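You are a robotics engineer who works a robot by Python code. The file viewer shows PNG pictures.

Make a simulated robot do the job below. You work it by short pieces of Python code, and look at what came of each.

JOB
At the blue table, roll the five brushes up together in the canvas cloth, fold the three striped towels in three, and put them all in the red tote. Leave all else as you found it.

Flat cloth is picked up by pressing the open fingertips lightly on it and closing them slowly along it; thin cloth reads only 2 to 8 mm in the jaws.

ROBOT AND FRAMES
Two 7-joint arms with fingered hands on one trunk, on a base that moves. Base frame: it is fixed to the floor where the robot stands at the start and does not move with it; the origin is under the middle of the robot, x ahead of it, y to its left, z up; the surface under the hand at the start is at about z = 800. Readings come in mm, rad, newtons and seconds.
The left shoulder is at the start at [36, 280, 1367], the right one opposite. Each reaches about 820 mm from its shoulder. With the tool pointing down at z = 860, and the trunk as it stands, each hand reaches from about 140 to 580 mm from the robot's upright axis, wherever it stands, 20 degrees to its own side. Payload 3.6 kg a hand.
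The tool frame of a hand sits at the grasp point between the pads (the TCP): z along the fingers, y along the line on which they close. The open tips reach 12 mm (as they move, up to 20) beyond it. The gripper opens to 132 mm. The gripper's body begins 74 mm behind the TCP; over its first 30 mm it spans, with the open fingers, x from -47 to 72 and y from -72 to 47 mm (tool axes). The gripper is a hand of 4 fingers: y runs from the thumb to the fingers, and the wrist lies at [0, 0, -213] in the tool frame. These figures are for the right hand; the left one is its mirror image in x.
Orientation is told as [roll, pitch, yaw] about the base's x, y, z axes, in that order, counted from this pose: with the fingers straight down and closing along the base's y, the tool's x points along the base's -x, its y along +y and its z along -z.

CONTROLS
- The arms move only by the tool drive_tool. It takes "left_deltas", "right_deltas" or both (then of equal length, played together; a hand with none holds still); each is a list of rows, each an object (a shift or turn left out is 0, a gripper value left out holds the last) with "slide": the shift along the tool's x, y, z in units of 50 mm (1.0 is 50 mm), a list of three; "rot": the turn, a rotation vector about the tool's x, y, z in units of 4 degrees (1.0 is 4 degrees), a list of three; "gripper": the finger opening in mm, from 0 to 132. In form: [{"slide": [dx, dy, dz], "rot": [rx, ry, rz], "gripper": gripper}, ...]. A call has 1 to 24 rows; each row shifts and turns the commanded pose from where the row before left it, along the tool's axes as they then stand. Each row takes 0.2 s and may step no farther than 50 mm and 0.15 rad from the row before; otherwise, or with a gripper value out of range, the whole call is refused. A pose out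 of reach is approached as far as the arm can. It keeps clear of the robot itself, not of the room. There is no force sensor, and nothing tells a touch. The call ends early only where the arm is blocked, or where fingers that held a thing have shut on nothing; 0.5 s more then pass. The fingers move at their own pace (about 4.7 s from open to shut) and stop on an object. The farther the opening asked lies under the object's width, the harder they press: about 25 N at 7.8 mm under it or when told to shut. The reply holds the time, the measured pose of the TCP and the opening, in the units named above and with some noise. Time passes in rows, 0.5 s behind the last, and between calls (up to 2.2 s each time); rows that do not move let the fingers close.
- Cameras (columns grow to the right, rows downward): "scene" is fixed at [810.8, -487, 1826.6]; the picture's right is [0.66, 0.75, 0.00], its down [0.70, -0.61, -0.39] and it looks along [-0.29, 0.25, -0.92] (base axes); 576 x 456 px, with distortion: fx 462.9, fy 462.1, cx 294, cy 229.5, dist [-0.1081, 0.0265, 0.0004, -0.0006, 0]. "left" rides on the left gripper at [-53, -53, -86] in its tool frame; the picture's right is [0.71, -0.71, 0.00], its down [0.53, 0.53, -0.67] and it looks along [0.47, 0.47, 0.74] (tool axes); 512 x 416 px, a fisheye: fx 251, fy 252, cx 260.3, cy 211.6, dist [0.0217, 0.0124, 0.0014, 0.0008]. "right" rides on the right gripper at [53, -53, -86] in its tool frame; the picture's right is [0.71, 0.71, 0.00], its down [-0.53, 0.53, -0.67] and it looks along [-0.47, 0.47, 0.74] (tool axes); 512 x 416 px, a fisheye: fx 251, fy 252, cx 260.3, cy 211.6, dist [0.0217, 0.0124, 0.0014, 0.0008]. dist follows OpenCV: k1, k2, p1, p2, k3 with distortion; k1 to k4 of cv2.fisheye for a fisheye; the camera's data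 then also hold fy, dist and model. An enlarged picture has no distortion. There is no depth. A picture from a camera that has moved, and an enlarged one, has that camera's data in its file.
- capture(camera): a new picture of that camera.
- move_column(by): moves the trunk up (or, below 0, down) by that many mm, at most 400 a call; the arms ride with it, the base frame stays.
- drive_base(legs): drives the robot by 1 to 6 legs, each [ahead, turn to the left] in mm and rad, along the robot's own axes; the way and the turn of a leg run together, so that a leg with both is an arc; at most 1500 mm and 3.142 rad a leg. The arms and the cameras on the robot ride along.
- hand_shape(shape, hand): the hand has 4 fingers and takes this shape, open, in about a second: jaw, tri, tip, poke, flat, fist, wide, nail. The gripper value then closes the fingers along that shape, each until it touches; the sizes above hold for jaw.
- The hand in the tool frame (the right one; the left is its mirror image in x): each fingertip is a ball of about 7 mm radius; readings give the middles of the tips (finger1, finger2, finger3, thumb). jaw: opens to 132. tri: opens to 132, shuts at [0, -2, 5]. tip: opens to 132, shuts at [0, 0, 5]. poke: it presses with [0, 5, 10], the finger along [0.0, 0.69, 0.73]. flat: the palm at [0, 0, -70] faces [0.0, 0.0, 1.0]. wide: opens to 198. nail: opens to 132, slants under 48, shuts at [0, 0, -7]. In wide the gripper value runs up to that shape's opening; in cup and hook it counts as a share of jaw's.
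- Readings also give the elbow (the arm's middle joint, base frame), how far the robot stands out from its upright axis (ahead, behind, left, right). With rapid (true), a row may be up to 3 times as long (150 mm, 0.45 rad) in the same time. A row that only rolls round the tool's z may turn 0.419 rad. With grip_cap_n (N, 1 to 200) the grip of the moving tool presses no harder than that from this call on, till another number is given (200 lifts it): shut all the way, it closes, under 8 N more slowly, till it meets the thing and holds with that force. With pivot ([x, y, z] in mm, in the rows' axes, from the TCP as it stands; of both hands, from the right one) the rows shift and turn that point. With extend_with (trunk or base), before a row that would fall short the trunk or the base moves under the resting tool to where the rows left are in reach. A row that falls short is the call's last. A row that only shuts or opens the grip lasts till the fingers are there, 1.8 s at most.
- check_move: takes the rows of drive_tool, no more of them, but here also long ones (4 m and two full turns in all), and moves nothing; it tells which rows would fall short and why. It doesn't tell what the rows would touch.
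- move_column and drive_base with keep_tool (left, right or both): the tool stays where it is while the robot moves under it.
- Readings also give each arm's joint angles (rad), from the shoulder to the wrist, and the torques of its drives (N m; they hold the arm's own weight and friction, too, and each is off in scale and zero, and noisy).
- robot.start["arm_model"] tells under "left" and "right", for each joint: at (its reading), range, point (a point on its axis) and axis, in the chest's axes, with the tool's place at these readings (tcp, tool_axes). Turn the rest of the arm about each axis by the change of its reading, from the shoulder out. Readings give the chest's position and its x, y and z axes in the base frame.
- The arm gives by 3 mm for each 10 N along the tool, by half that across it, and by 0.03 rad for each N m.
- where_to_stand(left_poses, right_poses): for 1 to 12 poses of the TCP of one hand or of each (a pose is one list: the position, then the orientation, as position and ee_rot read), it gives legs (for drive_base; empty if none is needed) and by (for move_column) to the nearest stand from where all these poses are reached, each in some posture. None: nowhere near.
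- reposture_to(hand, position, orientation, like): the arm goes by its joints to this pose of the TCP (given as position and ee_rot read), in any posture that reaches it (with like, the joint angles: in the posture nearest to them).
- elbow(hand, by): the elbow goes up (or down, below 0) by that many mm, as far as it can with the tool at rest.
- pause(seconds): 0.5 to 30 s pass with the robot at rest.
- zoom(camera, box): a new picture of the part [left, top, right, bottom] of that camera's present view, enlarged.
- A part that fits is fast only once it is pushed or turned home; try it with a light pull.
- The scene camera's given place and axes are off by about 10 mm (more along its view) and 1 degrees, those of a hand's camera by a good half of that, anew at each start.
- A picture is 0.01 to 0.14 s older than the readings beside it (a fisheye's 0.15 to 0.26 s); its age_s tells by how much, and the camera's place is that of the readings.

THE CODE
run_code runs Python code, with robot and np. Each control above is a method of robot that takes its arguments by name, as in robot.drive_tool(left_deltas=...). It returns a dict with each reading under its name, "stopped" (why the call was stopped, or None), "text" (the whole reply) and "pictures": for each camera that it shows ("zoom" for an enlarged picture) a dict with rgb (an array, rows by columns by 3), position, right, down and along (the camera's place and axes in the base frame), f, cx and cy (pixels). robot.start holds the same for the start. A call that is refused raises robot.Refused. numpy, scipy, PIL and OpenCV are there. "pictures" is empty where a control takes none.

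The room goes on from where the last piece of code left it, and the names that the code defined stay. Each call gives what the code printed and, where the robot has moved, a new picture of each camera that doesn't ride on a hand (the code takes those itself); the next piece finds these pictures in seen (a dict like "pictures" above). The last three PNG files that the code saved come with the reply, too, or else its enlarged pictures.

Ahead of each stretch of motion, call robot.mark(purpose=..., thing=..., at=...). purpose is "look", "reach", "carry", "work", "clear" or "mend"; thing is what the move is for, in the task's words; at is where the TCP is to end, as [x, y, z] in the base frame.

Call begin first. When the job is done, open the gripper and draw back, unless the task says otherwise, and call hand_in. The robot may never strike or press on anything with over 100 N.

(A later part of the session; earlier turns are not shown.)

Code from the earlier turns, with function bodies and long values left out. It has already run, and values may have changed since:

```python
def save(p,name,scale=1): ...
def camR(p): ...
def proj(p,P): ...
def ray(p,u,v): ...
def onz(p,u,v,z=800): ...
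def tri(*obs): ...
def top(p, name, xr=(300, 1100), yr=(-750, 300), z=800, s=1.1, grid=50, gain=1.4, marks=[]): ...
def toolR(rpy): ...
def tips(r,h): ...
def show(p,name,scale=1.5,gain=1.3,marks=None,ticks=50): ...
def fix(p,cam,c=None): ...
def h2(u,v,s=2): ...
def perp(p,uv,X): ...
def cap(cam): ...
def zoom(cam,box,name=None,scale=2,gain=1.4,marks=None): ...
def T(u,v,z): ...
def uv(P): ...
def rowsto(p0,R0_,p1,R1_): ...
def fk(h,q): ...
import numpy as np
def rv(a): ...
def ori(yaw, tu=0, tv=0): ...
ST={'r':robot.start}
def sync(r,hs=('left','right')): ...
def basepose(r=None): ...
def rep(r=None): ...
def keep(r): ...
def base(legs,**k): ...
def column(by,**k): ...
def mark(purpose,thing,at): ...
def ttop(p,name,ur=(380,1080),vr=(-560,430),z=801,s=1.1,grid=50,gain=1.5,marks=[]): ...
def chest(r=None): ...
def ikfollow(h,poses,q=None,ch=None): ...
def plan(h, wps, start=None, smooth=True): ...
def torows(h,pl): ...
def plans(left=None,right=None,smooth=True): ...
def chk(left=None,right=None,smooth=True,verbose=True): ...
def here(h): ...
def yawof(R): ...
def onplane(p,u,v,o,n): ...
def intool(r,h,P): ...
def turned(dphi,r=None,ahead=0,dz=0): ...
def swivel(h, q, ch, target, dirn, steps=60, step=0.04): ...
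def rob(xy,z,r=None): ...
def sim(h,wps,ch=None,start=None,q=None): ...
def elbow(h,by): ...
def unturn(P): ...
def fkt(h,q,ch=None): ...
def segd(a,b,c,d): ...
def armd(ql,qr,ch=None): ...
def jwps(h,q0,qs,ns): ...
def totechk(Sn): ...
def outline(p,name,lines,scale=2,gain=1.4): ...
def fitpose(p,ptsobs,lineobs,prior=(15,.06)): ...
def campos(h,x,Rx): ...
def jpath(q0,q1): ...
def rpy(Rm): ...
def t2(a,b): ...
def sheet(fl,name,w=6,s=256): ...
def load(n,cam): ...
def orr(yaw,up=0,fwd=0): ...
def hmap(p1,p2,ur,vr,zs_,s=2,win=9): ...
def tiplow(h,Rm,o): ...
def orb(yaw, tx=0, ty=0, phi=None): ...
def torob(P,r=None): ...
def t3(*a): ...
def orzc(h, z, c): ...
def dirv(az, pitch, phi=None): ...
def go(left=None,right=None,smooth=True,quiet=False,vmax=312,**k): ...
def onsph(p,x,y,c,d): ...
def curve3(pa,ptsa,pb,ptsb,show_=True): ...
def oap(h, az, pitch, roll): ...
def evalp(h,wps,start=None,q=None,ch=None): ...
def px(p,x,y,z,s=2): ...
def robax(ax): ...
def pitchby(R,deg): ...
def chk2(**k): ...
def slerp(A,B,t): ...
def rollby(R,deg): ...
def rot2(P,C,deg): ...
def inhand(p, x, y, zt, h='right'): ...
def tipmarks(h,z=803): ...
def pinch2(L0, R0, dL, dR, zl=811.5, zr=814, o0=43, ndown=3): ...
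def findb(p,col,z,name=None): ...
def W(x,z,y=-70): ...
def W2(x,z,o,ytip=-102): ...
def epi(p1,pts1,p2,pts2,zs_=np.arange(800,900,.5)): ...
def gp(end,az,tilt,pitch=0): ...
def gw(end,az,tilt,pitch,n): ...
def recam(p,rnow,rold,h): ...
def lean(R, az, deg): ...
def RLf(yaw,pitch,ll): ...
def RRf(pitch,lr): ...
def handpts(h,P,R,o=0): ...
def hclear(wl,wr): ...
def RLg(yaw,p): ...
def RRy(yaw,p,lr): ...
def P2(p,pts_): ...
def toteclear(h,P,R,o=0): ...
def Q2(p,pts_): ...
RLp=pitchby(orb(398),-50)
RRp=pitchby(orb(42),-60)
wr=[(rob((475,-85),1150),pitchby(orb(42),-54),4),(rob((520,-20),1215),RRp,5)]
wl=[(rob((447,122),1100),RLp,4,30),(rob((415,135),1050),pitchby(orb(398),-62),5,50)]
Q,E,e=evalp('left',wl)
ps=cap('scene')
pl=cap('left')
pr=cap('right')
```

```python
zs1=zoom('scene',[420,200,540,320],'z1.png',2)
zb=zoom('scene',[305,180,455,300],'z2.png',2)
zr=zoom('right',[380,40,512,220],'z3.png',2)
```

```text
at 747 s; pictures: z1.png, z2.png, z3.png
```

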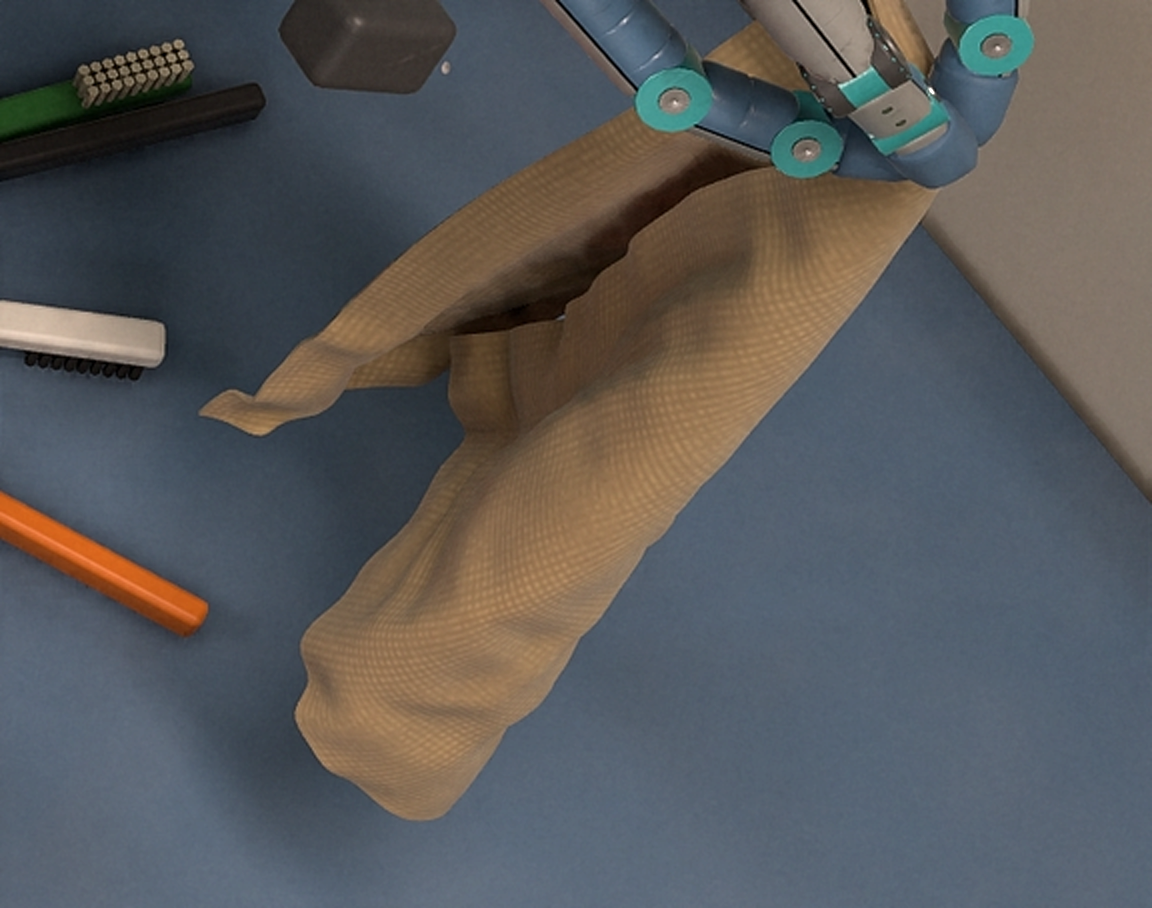

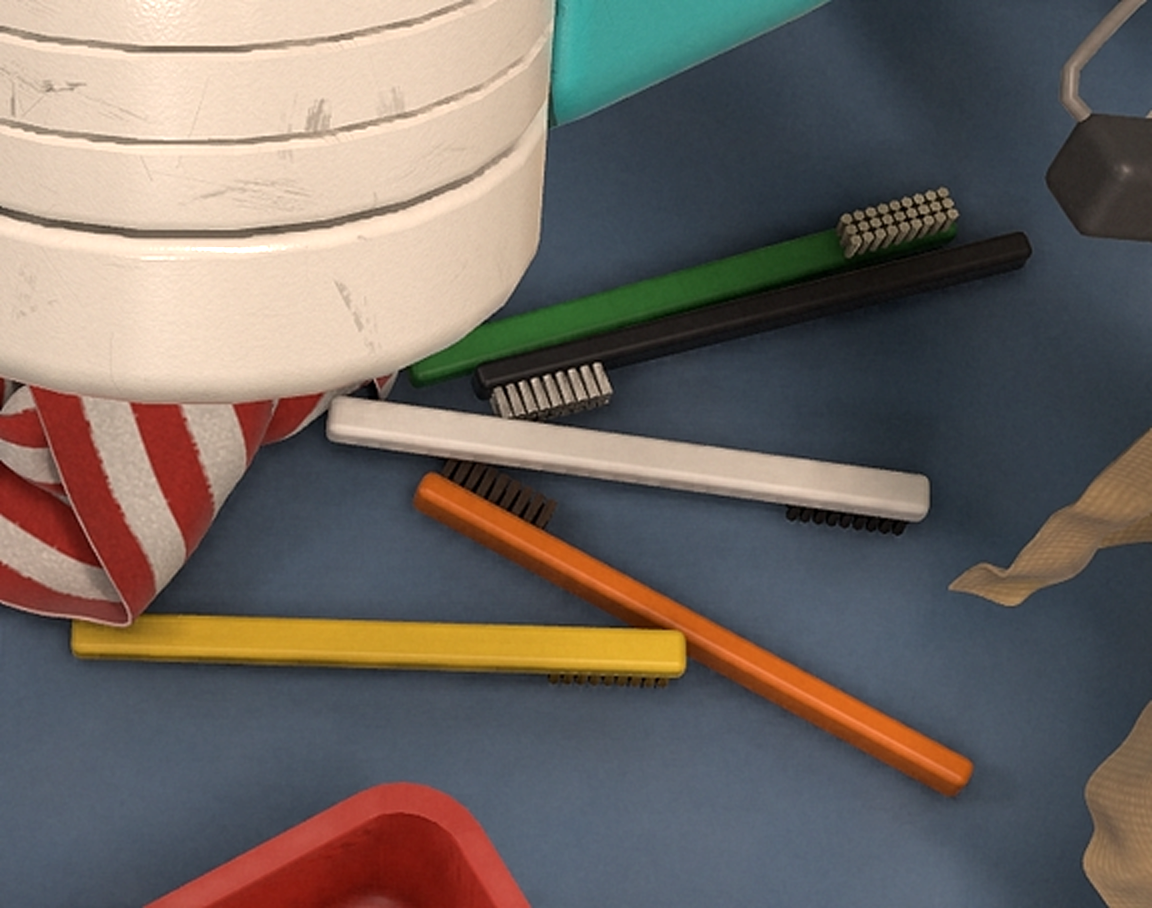

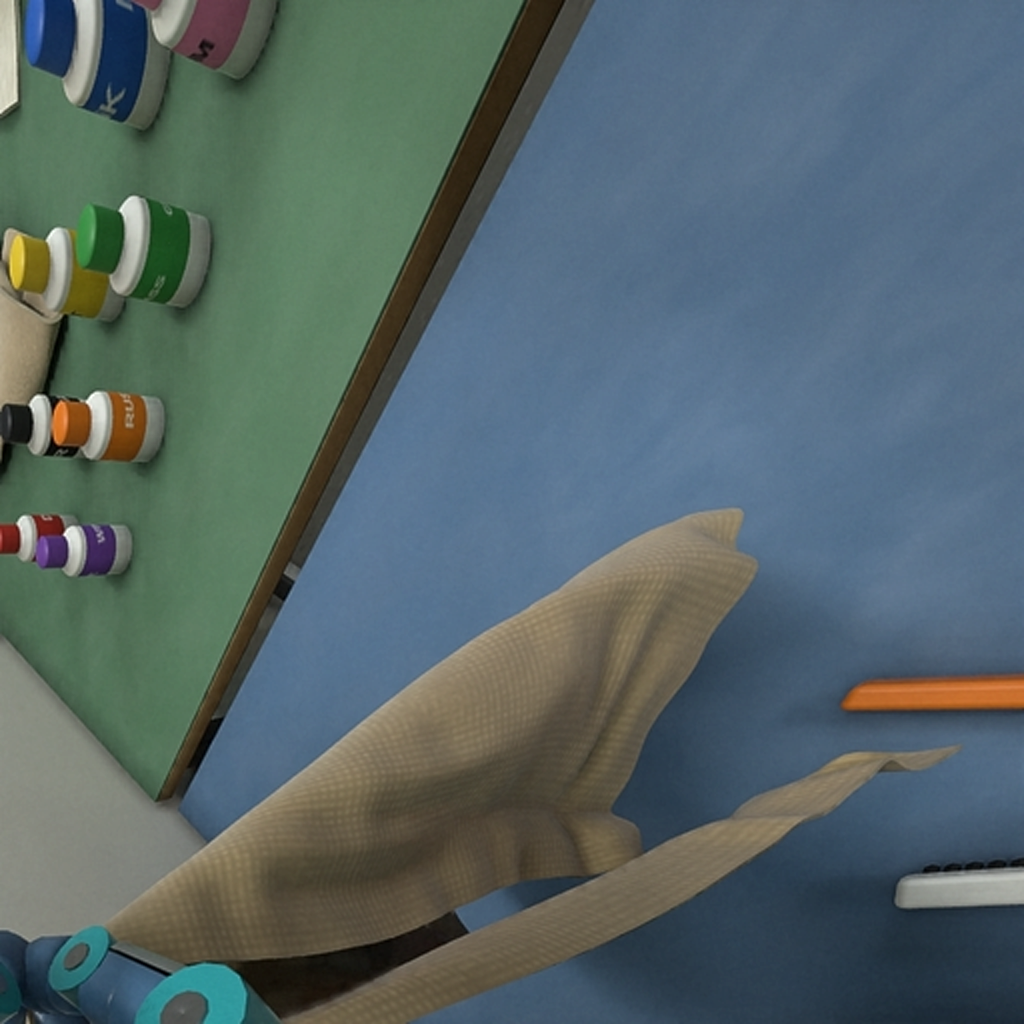

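```python
Bc=t3((zs1,198,412),(zr,961,746))
print('dist to pinch',np.linalg.norm(Bc-np.array(ST['r']['right_position'])))
t3((zs1,315,338),(zr,820,775))
t3((zs1,452,338),(zr,640,860))
t3((zs1,300,720),(zr,757,565))
t3((zs1,430,818),(zr,740,512))
BR={}
for n,a,b,za,zb_ in (('green',(412,374),(955,222),810,810),('black',(476,375),(1027,243),815,815),('white',(332,414),(928,494),810,824),('orange',(422,483),(966,773),815,815),('yellow',(73,632),(685,649),810,824)):
    A=px(zb,*a,za);B=px(zb,*b,zb_);BR[n]=(A,B)
    print(n,np.round(uv(A)),np.round(uv(B)),'rob',np.round(torob(A)),np.round(torob(B)),'len',round(np.linalg.norm(A-B)),'dir',round(np.degrees(np.arctan2(*(torob(B)-torob(A))[1::-1]))))
zl=zoom('left',[260,0,512,230],'z3.png',2,1.8)
```

```text
uv [744. 100. 943.] rob [450. -37. 943.] [2.2, 2.2]
dist to pinch 281.7897195530119
uv [ 758.   99. 1031.] rob [ 462.  -42. 1031.] [3.7, 3.7]
uv [ 766.  139. 1008.] rob [ 485.   -8. 1008.] [2.1, 2.1]
uv [827.  89. 904.] rob [523. -77. 904.] [1.5, 1.5]
uv [855.  88. 918.] rob [549. -88. 918.] [14.1, 14.1]
green [580.  41. 810.] [621. 227. 810.] rob [275. -32. 810.] [381. 127. 810.] len 190 dir 56
black [592.  57. 815.] [639. 240. 815.] rob [292. -21. 815.] [403. 133. 815.] len 189 dir 54
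white [580.  11. 810.] [698. 157. 824.] rob [264. -59. 810.] [427.  34. 824.] len 188 dir 30
orange [615.  22. 815.] [777. 118. 815.] rob [301. -62. 815.] [487. -32. 815.] len 188 dir 9
yellow [604. -99. 810.] [704.  61. 824.] rob [ 246. -171.  810.] [398. -58. 824.] len 190 dir 37
at 749 s; pictures: z3.png
```

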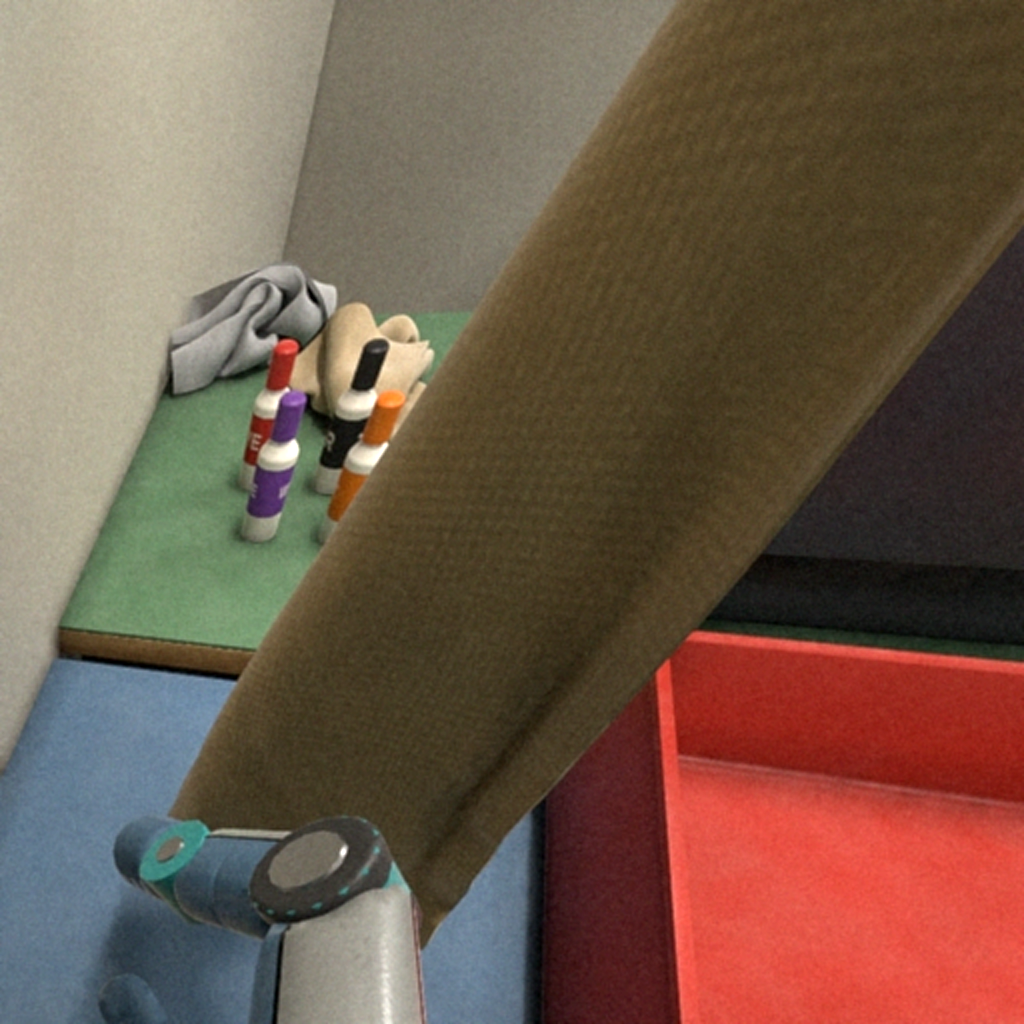

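```python
def rz(R,deg): return rv([0,0,np.radians(deg)])@R
for phi,p,pos in ((-80,-40,(480,-70,1200)),(-80,-45,(470,-90,1190)),(-70,-45,(490,-70,1200)),(-80,-30,(490,-50,1190))):
    wr=[(rob(pos[:2],pos[2]),rz(pitchby(orb(42),p),phi),12)]
    Q,E,e=evalp('right',wr);print(phi,p,pos,np.round(Q[-1],2),np.round(torob(T(*E[-1]))),round(e,1),chk2(right=wr))
for yaw,p,pos in ((410,-80,(390,0,945)),(410,-85,(470,-15,945)),(410,-75,(470,-15,945))):
    wl=[(rob(pos[:2],pos[2]),pitchby(orb(yaw),p),8)]
    Q,E,e=evalp('left',wl);print(yaw,p,pos,np.round(Q[-1],2),np.round(E[-1]),np.round(torob(T(*E[-1]))),round(e,1),chk2(left=wl))
print([ (np.round(j['range'],2)) for j in robot.start['arm_model']['right']['joints']] if 'joints' in robot.start['arm_model']['right'] else robot.start['arm_model']['right'].keys())
```

```text
-80 -40 (480, -70, 1200) [ 1.93  0.2  -1.6   1.1   1.65 -1.99  0.25] [ 329. -192. 1401.] 0.0 ['every row is in reach']
-80 -45 (470, -90, 1190) [ 1.93  0.23 -1.65  1.21  1.65 -2.01  0.31] [ 332. -201. 1402.] 0.0 ['every row is in reach']
-70 -45 (490, -70, 1200) [ 1.95  0.2  -1.64  1.17  1.56 -1.95  0.14] [ 327. -190. 1406.] 0.0 ['every row is in reach']
-80 -30 (490, -50, 1190) [ 1.9   0.22 -1.54  1.05  1.68 -1.89  0.22] [ 332. -198. 1396.] 0.1 ['every row is in reach']
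410 -80 (390, 0, 945) [-0.34 -0.26 -0.78  1.67 -1.63 -0.64  3.  ] [ 203.  117. 1003.] [ -48.  177. 1003.] 24.7 ["left hand would fall short: row 5, 6, 7, 8 (row 5: the arm would meet the robot's body; short by 19.0 mm and 0.035 rad; another posture of the arm reaches the last pose; with extend_with the robot looks for a place from which the rows are in reach)"]
410 -85 (470, -15, 945) [-0.   -0.26 -0.69  1.4  -1.64 -0.71  3.  ] [287. 153. 994.] [ 43. 179. 994.] 46.0 ["left hand would fall short: row 4, 5, 6, 7, 8 (row 4: the arm would meet the robot's body; short by 9.0 mm and 0.017 rad; another posture of the arm reaches the last pose; with extend_with the robot looks for a place from which the rows are in reach)"]
410 -75 (470, -15, 945) [-0.2  -0.4  -0.48  1.51 -1.48 -0.47  3.  ] [ 259.  103. 1009.] [  -1.  144. 1009.] 47.5 ["left hand would fall short: row 5, 6, 7, 8 (row 5: the arm would meet the robot's body; short by 18.0 mm and 0.035 rad; another posture of the arm reaches the last pose; with extend_with the robot looks for a place from which the rows are in reach)"]
dict_keys(['at', 'range', 'point', 'axis', 'slides', 'tcp', 'tool_axes'])
at 750 s; pictures: scene
```

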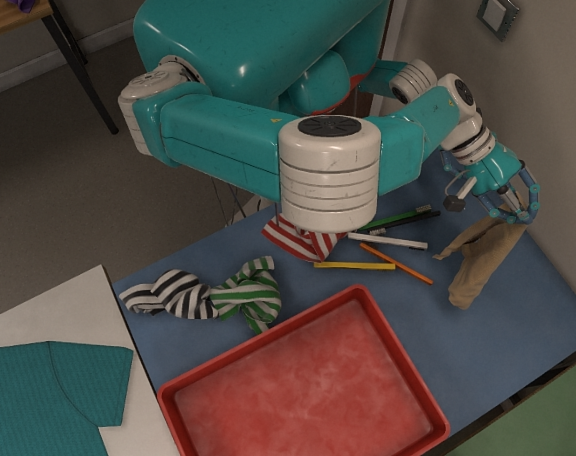

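```python
def tst(h,wps):
    Q,E,e=evalp(h,wps);print(h,'q',np.round(Q[-1],2),'elbow vmax',round(E[:,1].max()),'zmin',round(E[:,2].min()),'rob',np.round(torob(T(*E[-1]))),'err',round(e,1),[s[:170] for s in chk2(**{h:wps})])
print('from below')
for yaw,az in ((308,-10),(330,-10),(350,-10),(308,-25)):
    tst('left',[(rob((470,90),1020),rz(pitchby(orb(yaw),-115),az),14),(rob((525,65),1060),rz(pitchby(orb(yaw),-120),az),4)])
tst('right',[(rob((590,77),1312),RRp,6)])
print('along s')
for yaw,az,pos in ((390,-10,(520,30)),(375,-10,(520,30)),(390,-20,(500,0)),(308,0,(500,0))):
    tst('left',[(rob((pos[0]-60,pos[1]+10),960),rz(pitchby(orb(yaw),-75),az),14),(rob(pos,950),rz(pitchby(orb(yaw),-75),az),3)])
```

```text
from below
left q [ 0.4   0.24 -0.93  1.41 -1.87 -0.98  2.82] elbow vmax 338 zmin 978 rob [ 167.  318. 1013.] err 0.0 ['every row is in reach']
left q [ 0.6   0.35 -1.24  1.42 -1.57 -1.24  3.  ] elbow vmax 376 zmin 978 rob [ 219.  340. 1049.] err 0.1 ['left hand would fall short: row 11, 12, 13, 14, 15, 16, 18 (row 11: joint 7 at its end (1 is at the shoulder); short by 9.0 mm and 0.105 rad; another posture of the arm r']
left q [ 0.6   0.35 -1.24  1.42 -1.57 -1.24  3.  ] elbow vmax 376 zmin 978 rob [ 219.  340. 1049.] err 0.2 ['left hand would fall short: row 9, 10, 11, 12, 13, 14, 15, 16, 18 (row 9: joint 7 at its end (1 is at the shoulder); short by 6.0 mm and 0.087 rad; another posture of the']
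left q [ 0.65  0.48 -1.3   1.45 -1.66 -1.1   3.  ] elbow vmax 405 zmin 978 rob [ 230.  375. 1070.] err 0.0 ['left hand would fall short: row 18 (row 18: joint 7 at its end (1 is at the shoulder); short by 22.0 mm and 0.017 rad; another posture of the arm reaches the last pose; w']
right q [ 2.12  0.26 -1.65  1.26  1.12 -1.23 -0.69] elbow vmax -97 zmin 1461 rob [ 304. -191. 1461.] err 0.0 ['every row is in reach']
along s
left q [ 0.15 -0.04 -0.63  1.6  -0.82 -0.66  2.99] elbow vmax 233 zmin 978 rob [ 92. 247. 986.] err 0.0 ['every row is in reach']
left q [ 0.2   0.03 -0.7   1.6  -0.81 -0.73  2.83] elbow vmax 256 zmin 978 rob [108. 265. 989.] err 0.0 ['every row is in reach']
left q [ 0.17  0.04 -0.7   1.65 -0.64 -0.6   2.89] elbow vmax 255 zmin 978 rob [ 97. 268. 986.] err 0.0 ['every row is in reach']
left q [ 0.4   0.04 -1.    1.5  -0.9  -1.16  2.02] elbow vmax 271 zmin 978 rob [ 159.  256. 1007.] err 0.0 ['every row is in reach']
at 750 s; pictures: scene
```

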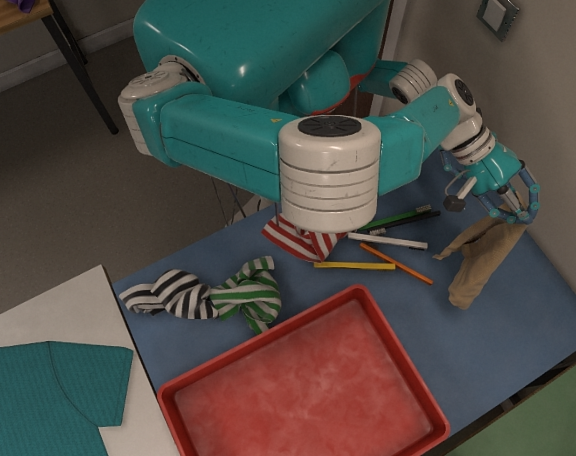

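```python
for phi,p,f,pos in ((-95,-25,-15,(505,-50,1205)),(-95,-35,-20,(505,-50,1200)),(-90,-40,-25,(510,-50,1200)),(-100,-30,-25,(505,-45,1200))):
    R_=pitchby(rz(pitchby(orb(42),p),phi),f)
    print(phi,p,f);tst('right',[(rob(pos[:2],pos[2]),R_,13)])
for yaw,az,pos in ((385,-10,(490,0)),(385,-15,(490,0))):
    tst('left',[(rob((pos[0]-65,pos[1]+55),975),rz(pitchby(orb(yaw),-70),az),10),(rob(pos,945),rz(pitchby(orb(yaw),-70),az),4)])
for yaw in (310,330):
    tst('left',[(rob((430,55),975),rz(pitchby(orb(385),-70),-10),8),(rob((490,0),945),rz(pitchby(orb(385),-70),-10),3),(rob((450,140),1100),pitchby(orb(yaw),-55),12)])
```

```text
-95 -25 -15
right q [ 1.89  0.29 -1.46  1.15  1.57 -1.84  0.59] elbow vmax -112 zmin 1401 rob [ 336. -220. 1401.] err 0.0 ['every row is in reach']
-95 -35 -20
right q [ 1.89  0.18 -1.51  1.07  1.48 -1.94  0.62] elbow vmax -85 zmin 1390 rob [ 331. -189. 1390.] err 0.1 ['every row is in reach']
-90 -40 -25
right q [ 1.89  0.14 -1.55  1.09  1.38 -1.97  0.62] elbow vmax -75 zmin 1385 rob [ 328. -177. 1385.] err 0.0 ['every row is in reach']
-100 -30 -25
right q [ 1.87  0.24 -1.46  1.18  1.44 -1.89  0.79] elbow vmax -101 zmin 1392 rob [ 336. -208. 1392.] err 0.1 ['every row is in reach']
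left q [ 0.12 -0.09 -0.7   1.64 -0.79 -0.79  2.84] elbow vmax 240 zmin 978 rob [ 81. 229. 986.] err 0.0 ['every row is in reach']
left q [ 0.13 -0.03 -0.7   1.67 -0.66 -0.74  2.76] elbow vmax 261 zmin 978 rob [ 85. 247. 985.] err 0.0 ['every row is in reach']
left q [ 0.51  0.37 -0.68  2.34 -0.11 -1.83  1.55] elbow vmax 377 zmin 978 rob [ 205.  357. 1044.] err 0.0 ['every row is in reach']
left q [ 0.42  0.25 -0.6   2.34 -0.2  -1.8   1.73] elbow vmax 339 zmin 978 rob [ 181.  326. 1021.] err 0.0 ['every row is in reach']
at 750 s; pictures: scene
```

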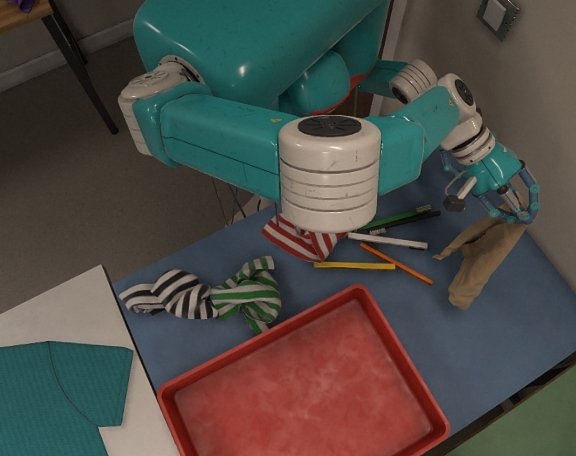

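```python
mark('reach','corner of the canvas cloth',rob((490,0),945))
RRt=pitchby(rz(pitchby(orb(42),-25),-95),-15)
RLg=rz(pitchby(orb(385),-70),-12)
wr=[(rob((505,-50),1205),RRt,13)]
wl=[(rob((425,55),965),RLg,13,60)]
tst('left',wl)
go(left=wl,right=wr)
robot.pause(seconds=0.7)
ps=cap('scene');pl=cap('left');pr=cap('right');show(ps,'s.png',2);show(pl,'l.png',2);show(pr,'r.png',2)
```

```text
left q [-0.07  0.1  -0.75  2.   -0.68 -0.84  2.72] elbow vmax 247 zmin 978 rob [ 21. 289. 978.] err 0.0 ['every row is in reach']
t 753.1 stopped None base [312.2 -30.1  21.5] chest [ 317.  -33. 1289.] out [540.0, 260.0, 350.0, 350.0]
  left [688.3 175.8 964.9] err [ 0.2 -0.1 -0.1] 0.004 open 58.9 elbow [216. 214. 979.] q [-0.14  0.01 -0.69  2.   -0.66 -0.77  2.59]
  right [ 800.1  106.9 1205.1] err [-0.7 -0.3  0.1] 0.003 open 0.0 elbow [ 702. -113. 1415.] q [ 1.94  0.3  -1.53  1.17  1.64 -1.79  0.6 ]
at 754 s; pictures: scene, s.png, l.png, r.png
```

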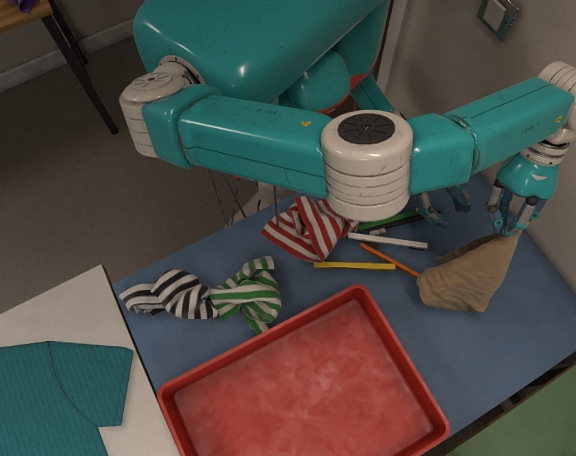

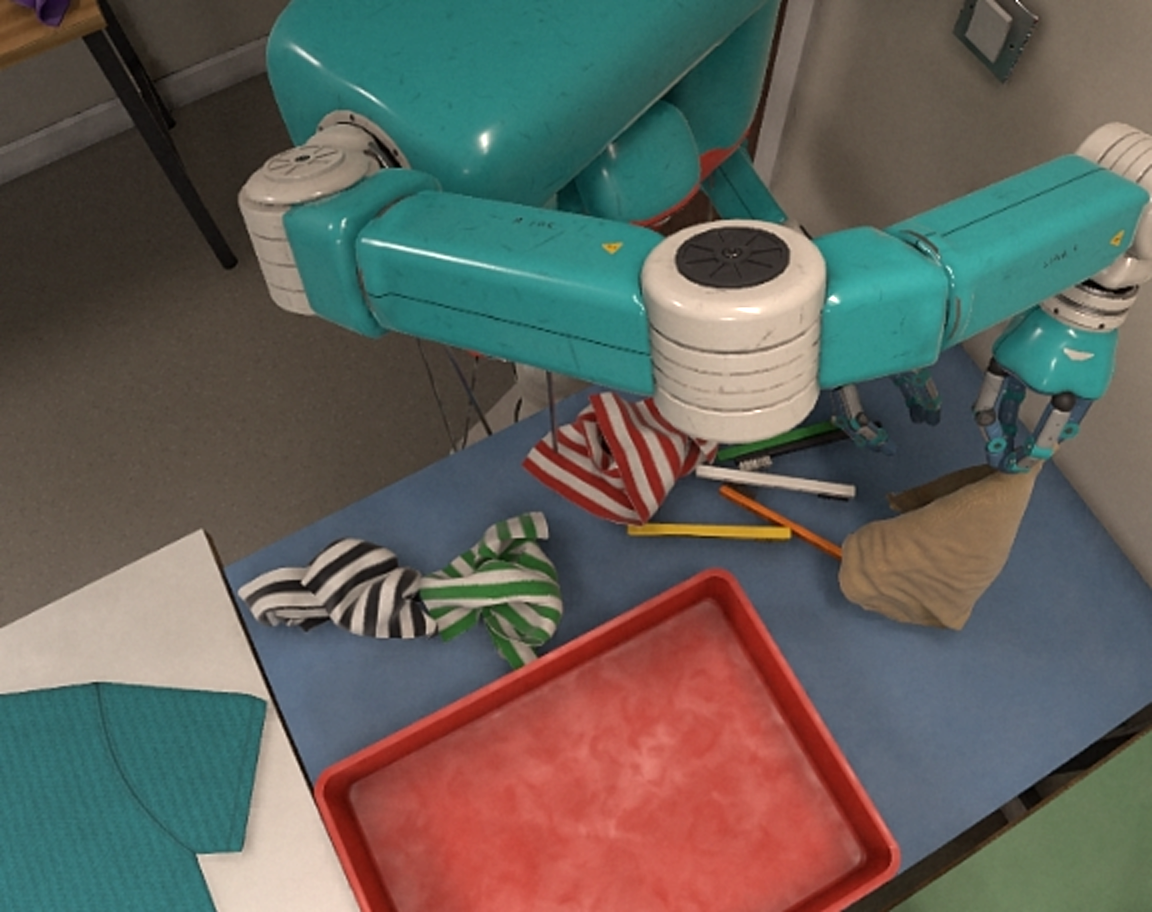

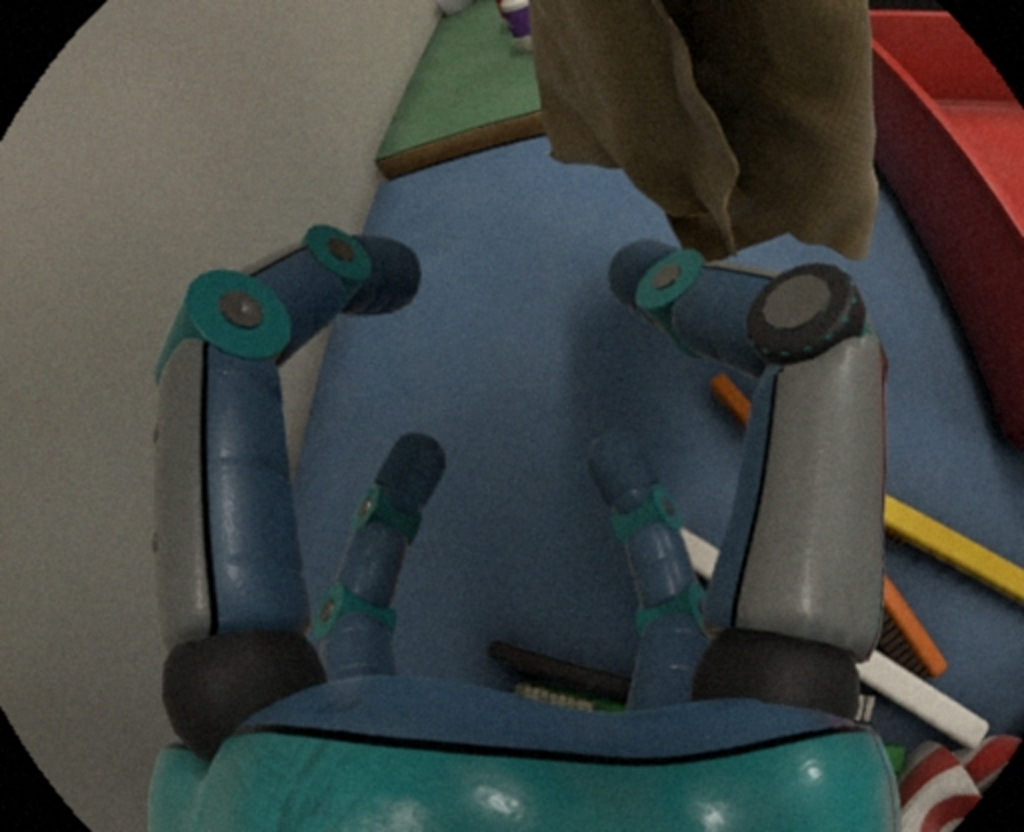

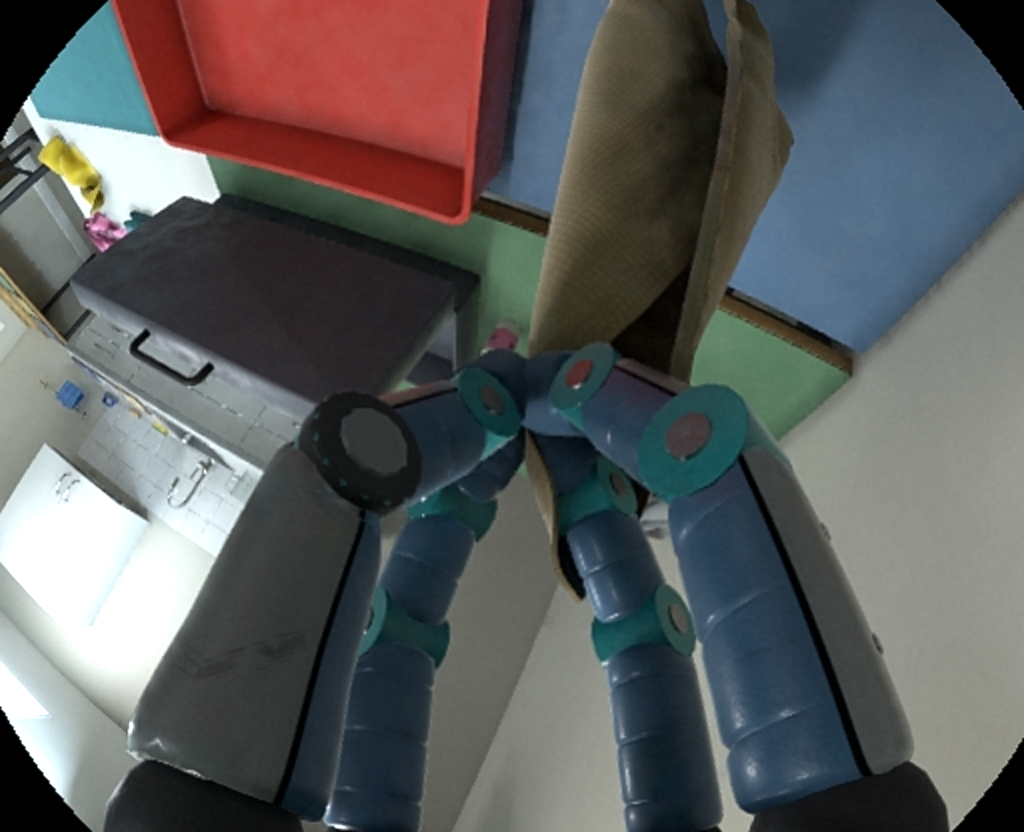

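```python
zs1=zoom('scene',[410,215,530,325],'z1.png',2,1.3)
zl=zoom('left',[260,0,450,160],'z2.png',2,2.0)
zr=zoom('right',[280,0,420,140],'z3.png',2,1.3)
```

```text
at 758 s; pictures: z1.png, z2.png, z3.png
```

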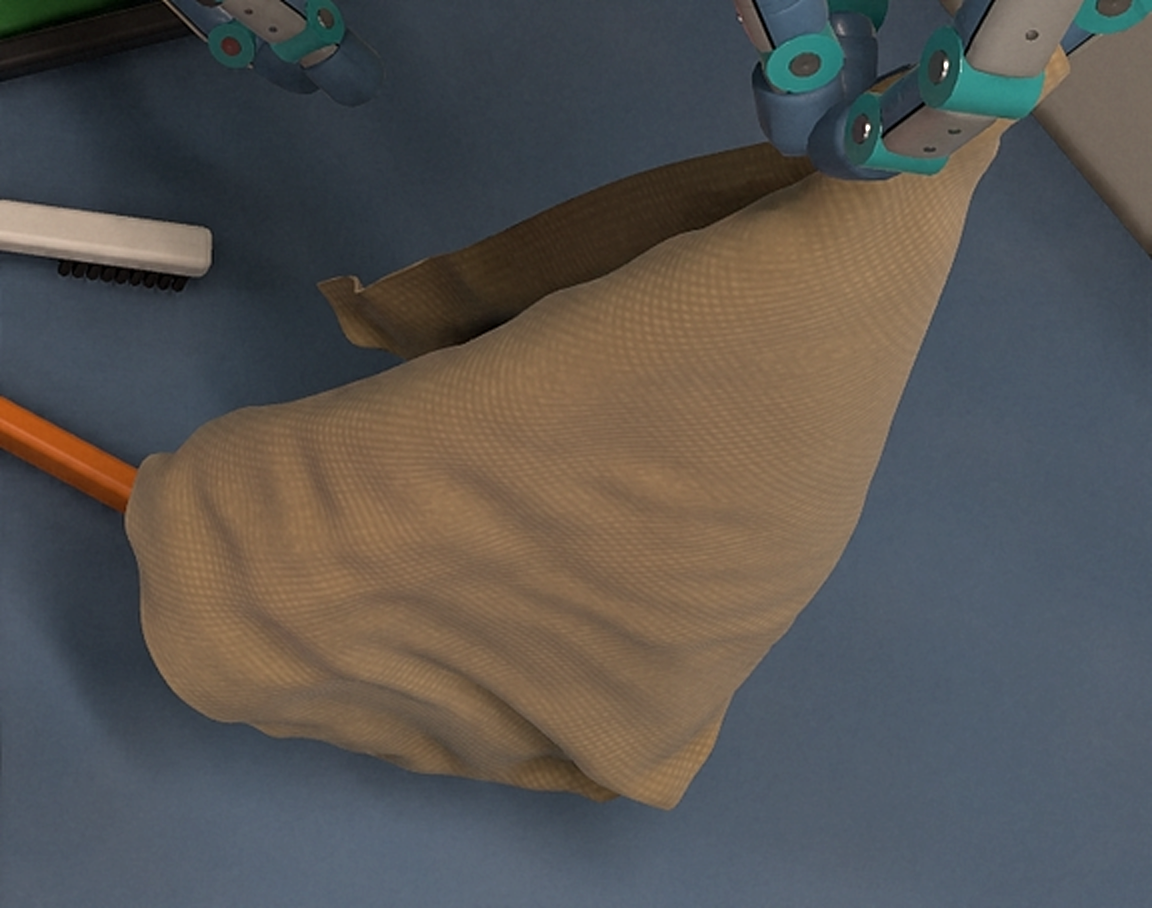

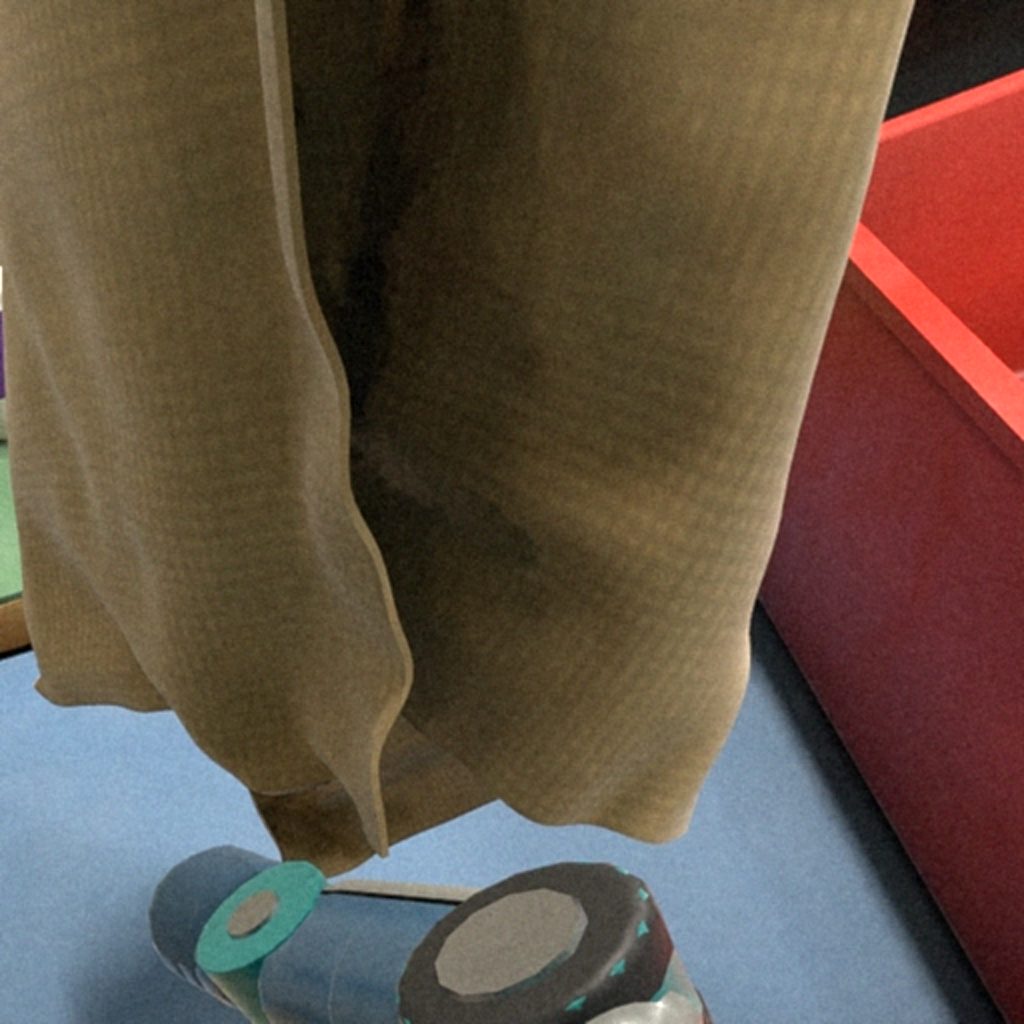

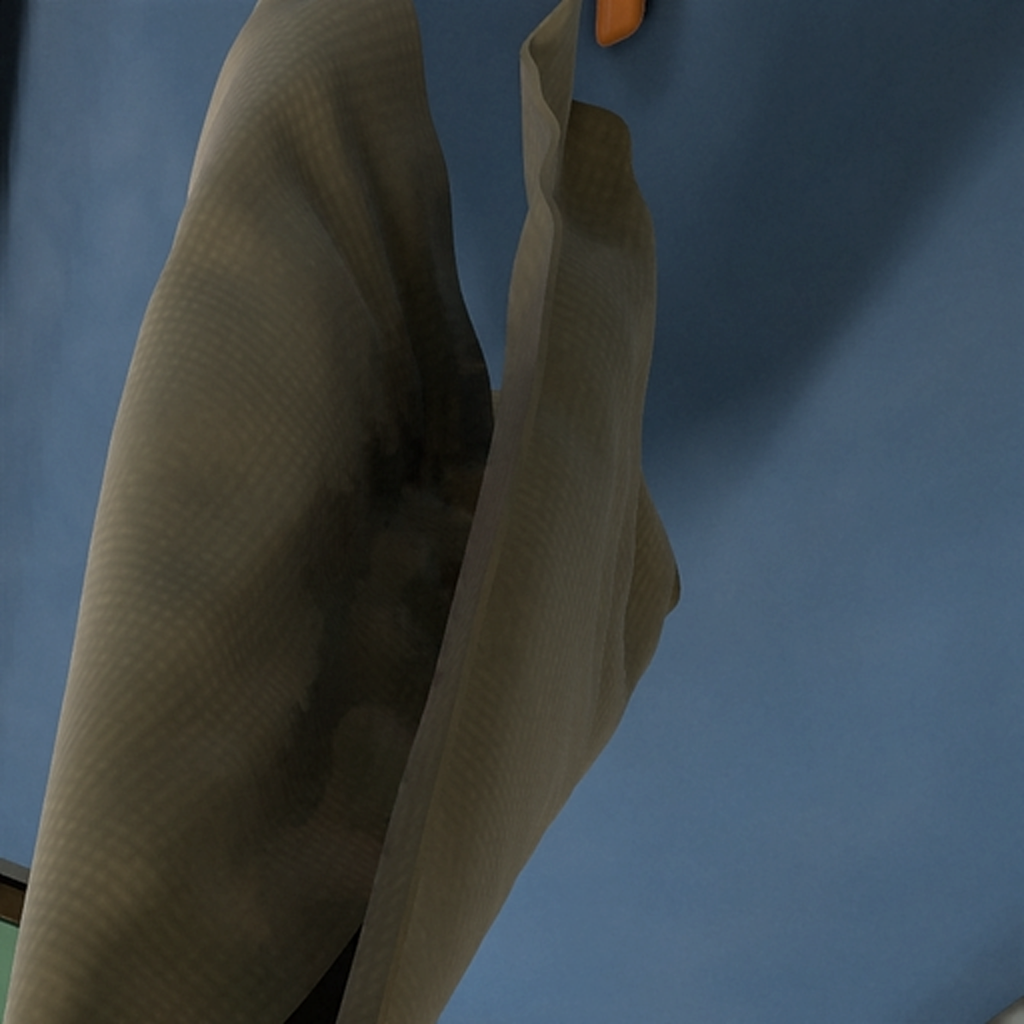

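```python
Bc=t3((zs1,317,284),(zl,386,854))
t3((zs1,357,291),(zl,410,665),(zr,526,48))
t3((zl,352,495),(zr,555,130))
t3((zl,345,385),(zr,545,205))
t3((zl,265,792),(zr,620,118))
print('bulk');t3((zl,684,835),(zs1,128,515));t3((zl,500,800),(zs1,150,456))
print('edge pts');_=epi(zl,[(386,854),(375,770),(410,665),(355,495),(345,385),(300,280),(270,30)],zs1,[(317,284),(335,278),(355,277),(357,291),(400,270),(455,252),(550,205),(650,168),(760,143)],np.arange(900,1100,.5))
```

```text
uv [741. 119. 945.] rob [454. -18. 945.] [1.4, 1.4]
uv [754. 111. 970.] rob [463. -30. 970.] [4.9, 4.7, 8.1]
uv [763. 117. 986.] rob [473. -28. 986.] [4.3, 4.3]
uv [768. 119. 996.] rob [479. -28. 996.] [2.9, 2.9]
uv [767. 129. 938.] rob [482. -19. 938.] [5.6, 5.6]
bulk
uv [766.  58. 907.] rob [454. -84. 907.] [1.4, 1.4]
uv [763.  80. 918.] rob [460. -62. 918.] [14.5, 14.5]
edge pts
[453. -19. 944.] 11.3
[458. -19. 958.] 0.2
[459. -24. 970.] 1.5
[469. -21. 990.] 0.9
[ 472.  -21. 1000.] 0.8
[ 477.  -18. 1010.] 2.4
[ 479.  -16. 1027.] 5.1
at 758 s; pictures: none, as the robot has not moved
```

```python
RLg=rz(pitchby(orb(395),-72),-6)
wl=[(rob((420,-15),978),RLg,5,56),(rob((473,-22),964),RLg,4)]
tst('left',wl)
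go(left=wl,smooth=False)
pl=cap('left');show(pl,'l.png',2,1.6);zs1=zoom('scene',[410,215,530,325],'z1.png',2,1.3)
```

```text
left q [-0.07 -0.36 -0.6   1.62 -1.04 -0.65  2.91] elbow vmax 187 zmin 982 rob [  27.  152. 1004.] err 0.0 ["left hand would fall short: row 5, 6, 7, 8, 9 (row 5: the arm would meet the robot's body; short by 4.0 mm and 0.035 rad; another posture of the arm reaches the last pose"]
t 760.8 stopped None base [312.2 -30.   21.5] chest [ 317.  -33. 1289.] out [540.0, 250.0, 340.0, 350.0]
  left [706.8 114.  976.9] err [-53.7  -8.4  12.9] 0.017 open 55.8 elbow [252. 175. 984.] q [-0.08 -0.14 -0.84  1.84 -0.99 -0.91  3.  ]
  right [ 800.   107.1 1205. ] err [-0.8 -0.1  0. ] 0.005 open 0.0 elbow [ 701. -113. 1414.] q [ 1.94  0.3  -1.53  1.17  1.64 -1.8   0.59]
at 762 s; pictures: scene, l.png, z1.png
```

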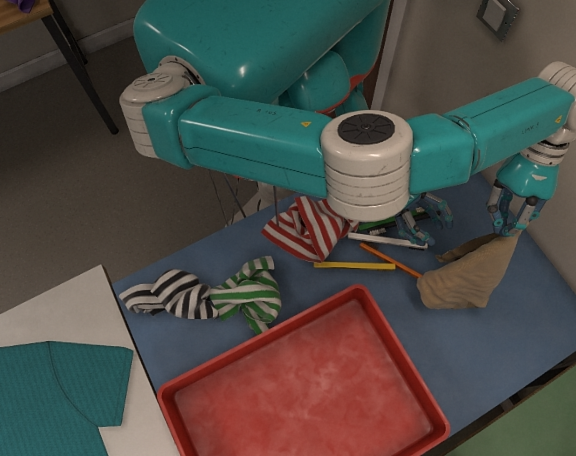

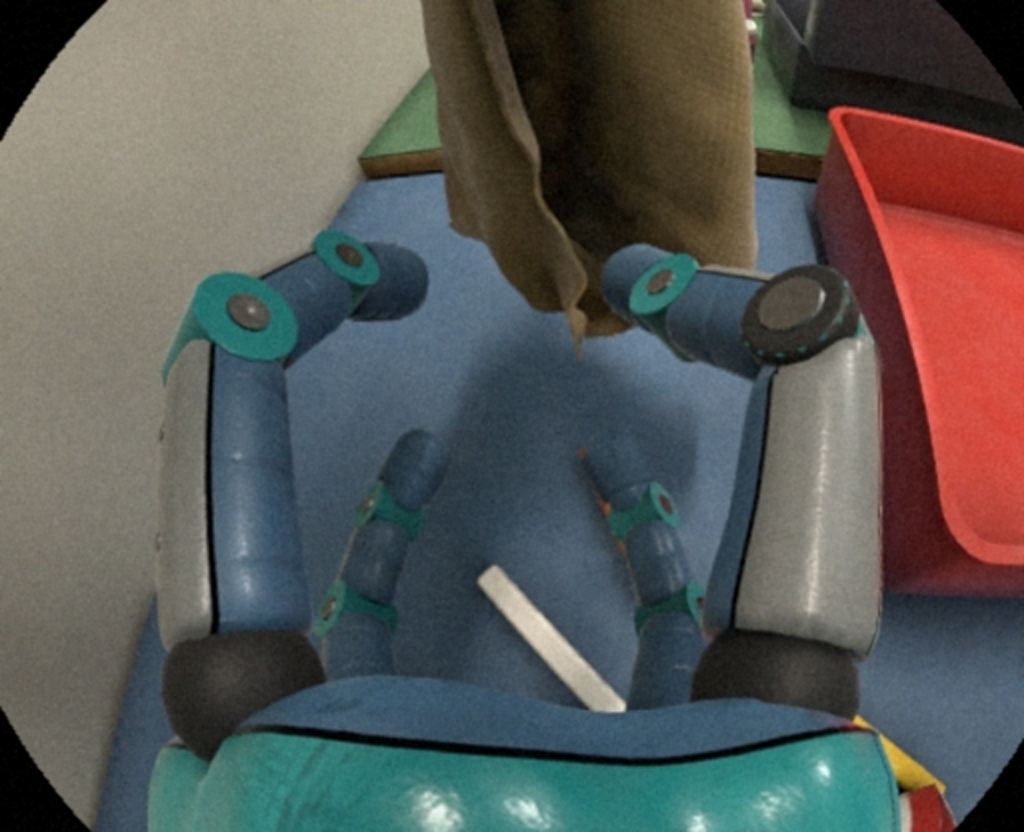

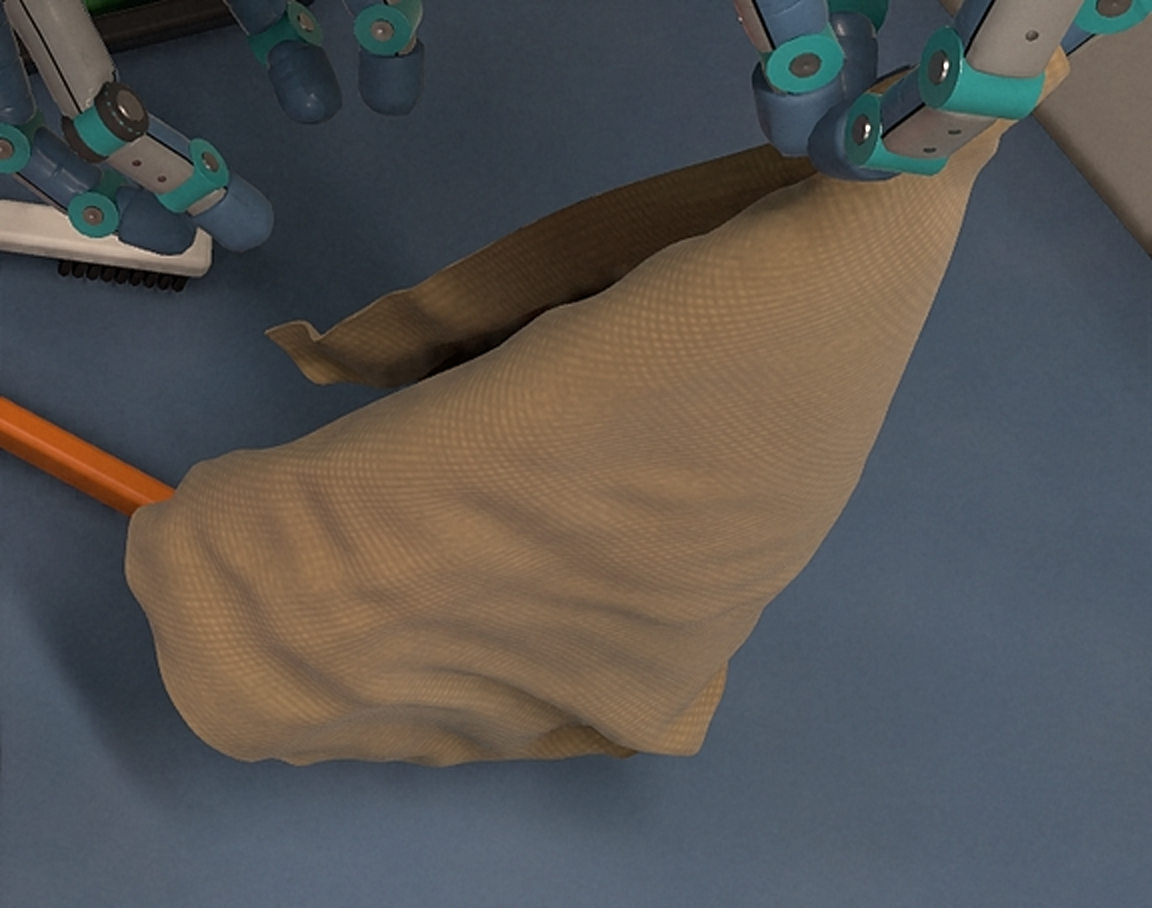

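```python
Bc=t3((zs1,265,331),(pl,579,355))
zs1=zoom('scene',[410,215,530,325],'z1.png',2,1.3);pl=cap('left');show(pl,'l.png',2,1.6)
print(np.round(torob(np.array(ST['r']['left_position']))))
for yaw,az in ((390,-8),(388,-12),(392,-12)):
    tst('left',[(rob((473,-22),964),rz(pitchby(orb(yaw),-72),az),4)])
```

```text
uv [746. 106. 940.] rob [453. -32. 940.] [2.4, 2.4]
[420. -10. 977.]
left q [ 0.05 -0.2  -0.71  1.65 -0.94 -0.79  2.93] elbow vmax 173 zmin 989 rob [ 58. 196. 989.] err 0.0 ['every row is in reach']
left q [ 0.09 -0.12 -0.74  1.69 -0.82 -0.79  2.87] elbow vmax 200 zmin 985 rob [ 70. 220. 985.] err 0.0 ['every row is in reach']
left q [ 0.06 -0.15 -0.72  1.68 -0.83 -0.77  2.9 ] elbow vmax 191 zmin 986 rob [ 64. 213. 986.] err 0.0 ['every row is in reach']
at 762 s; pictures: scene, z1.png, l.png
```

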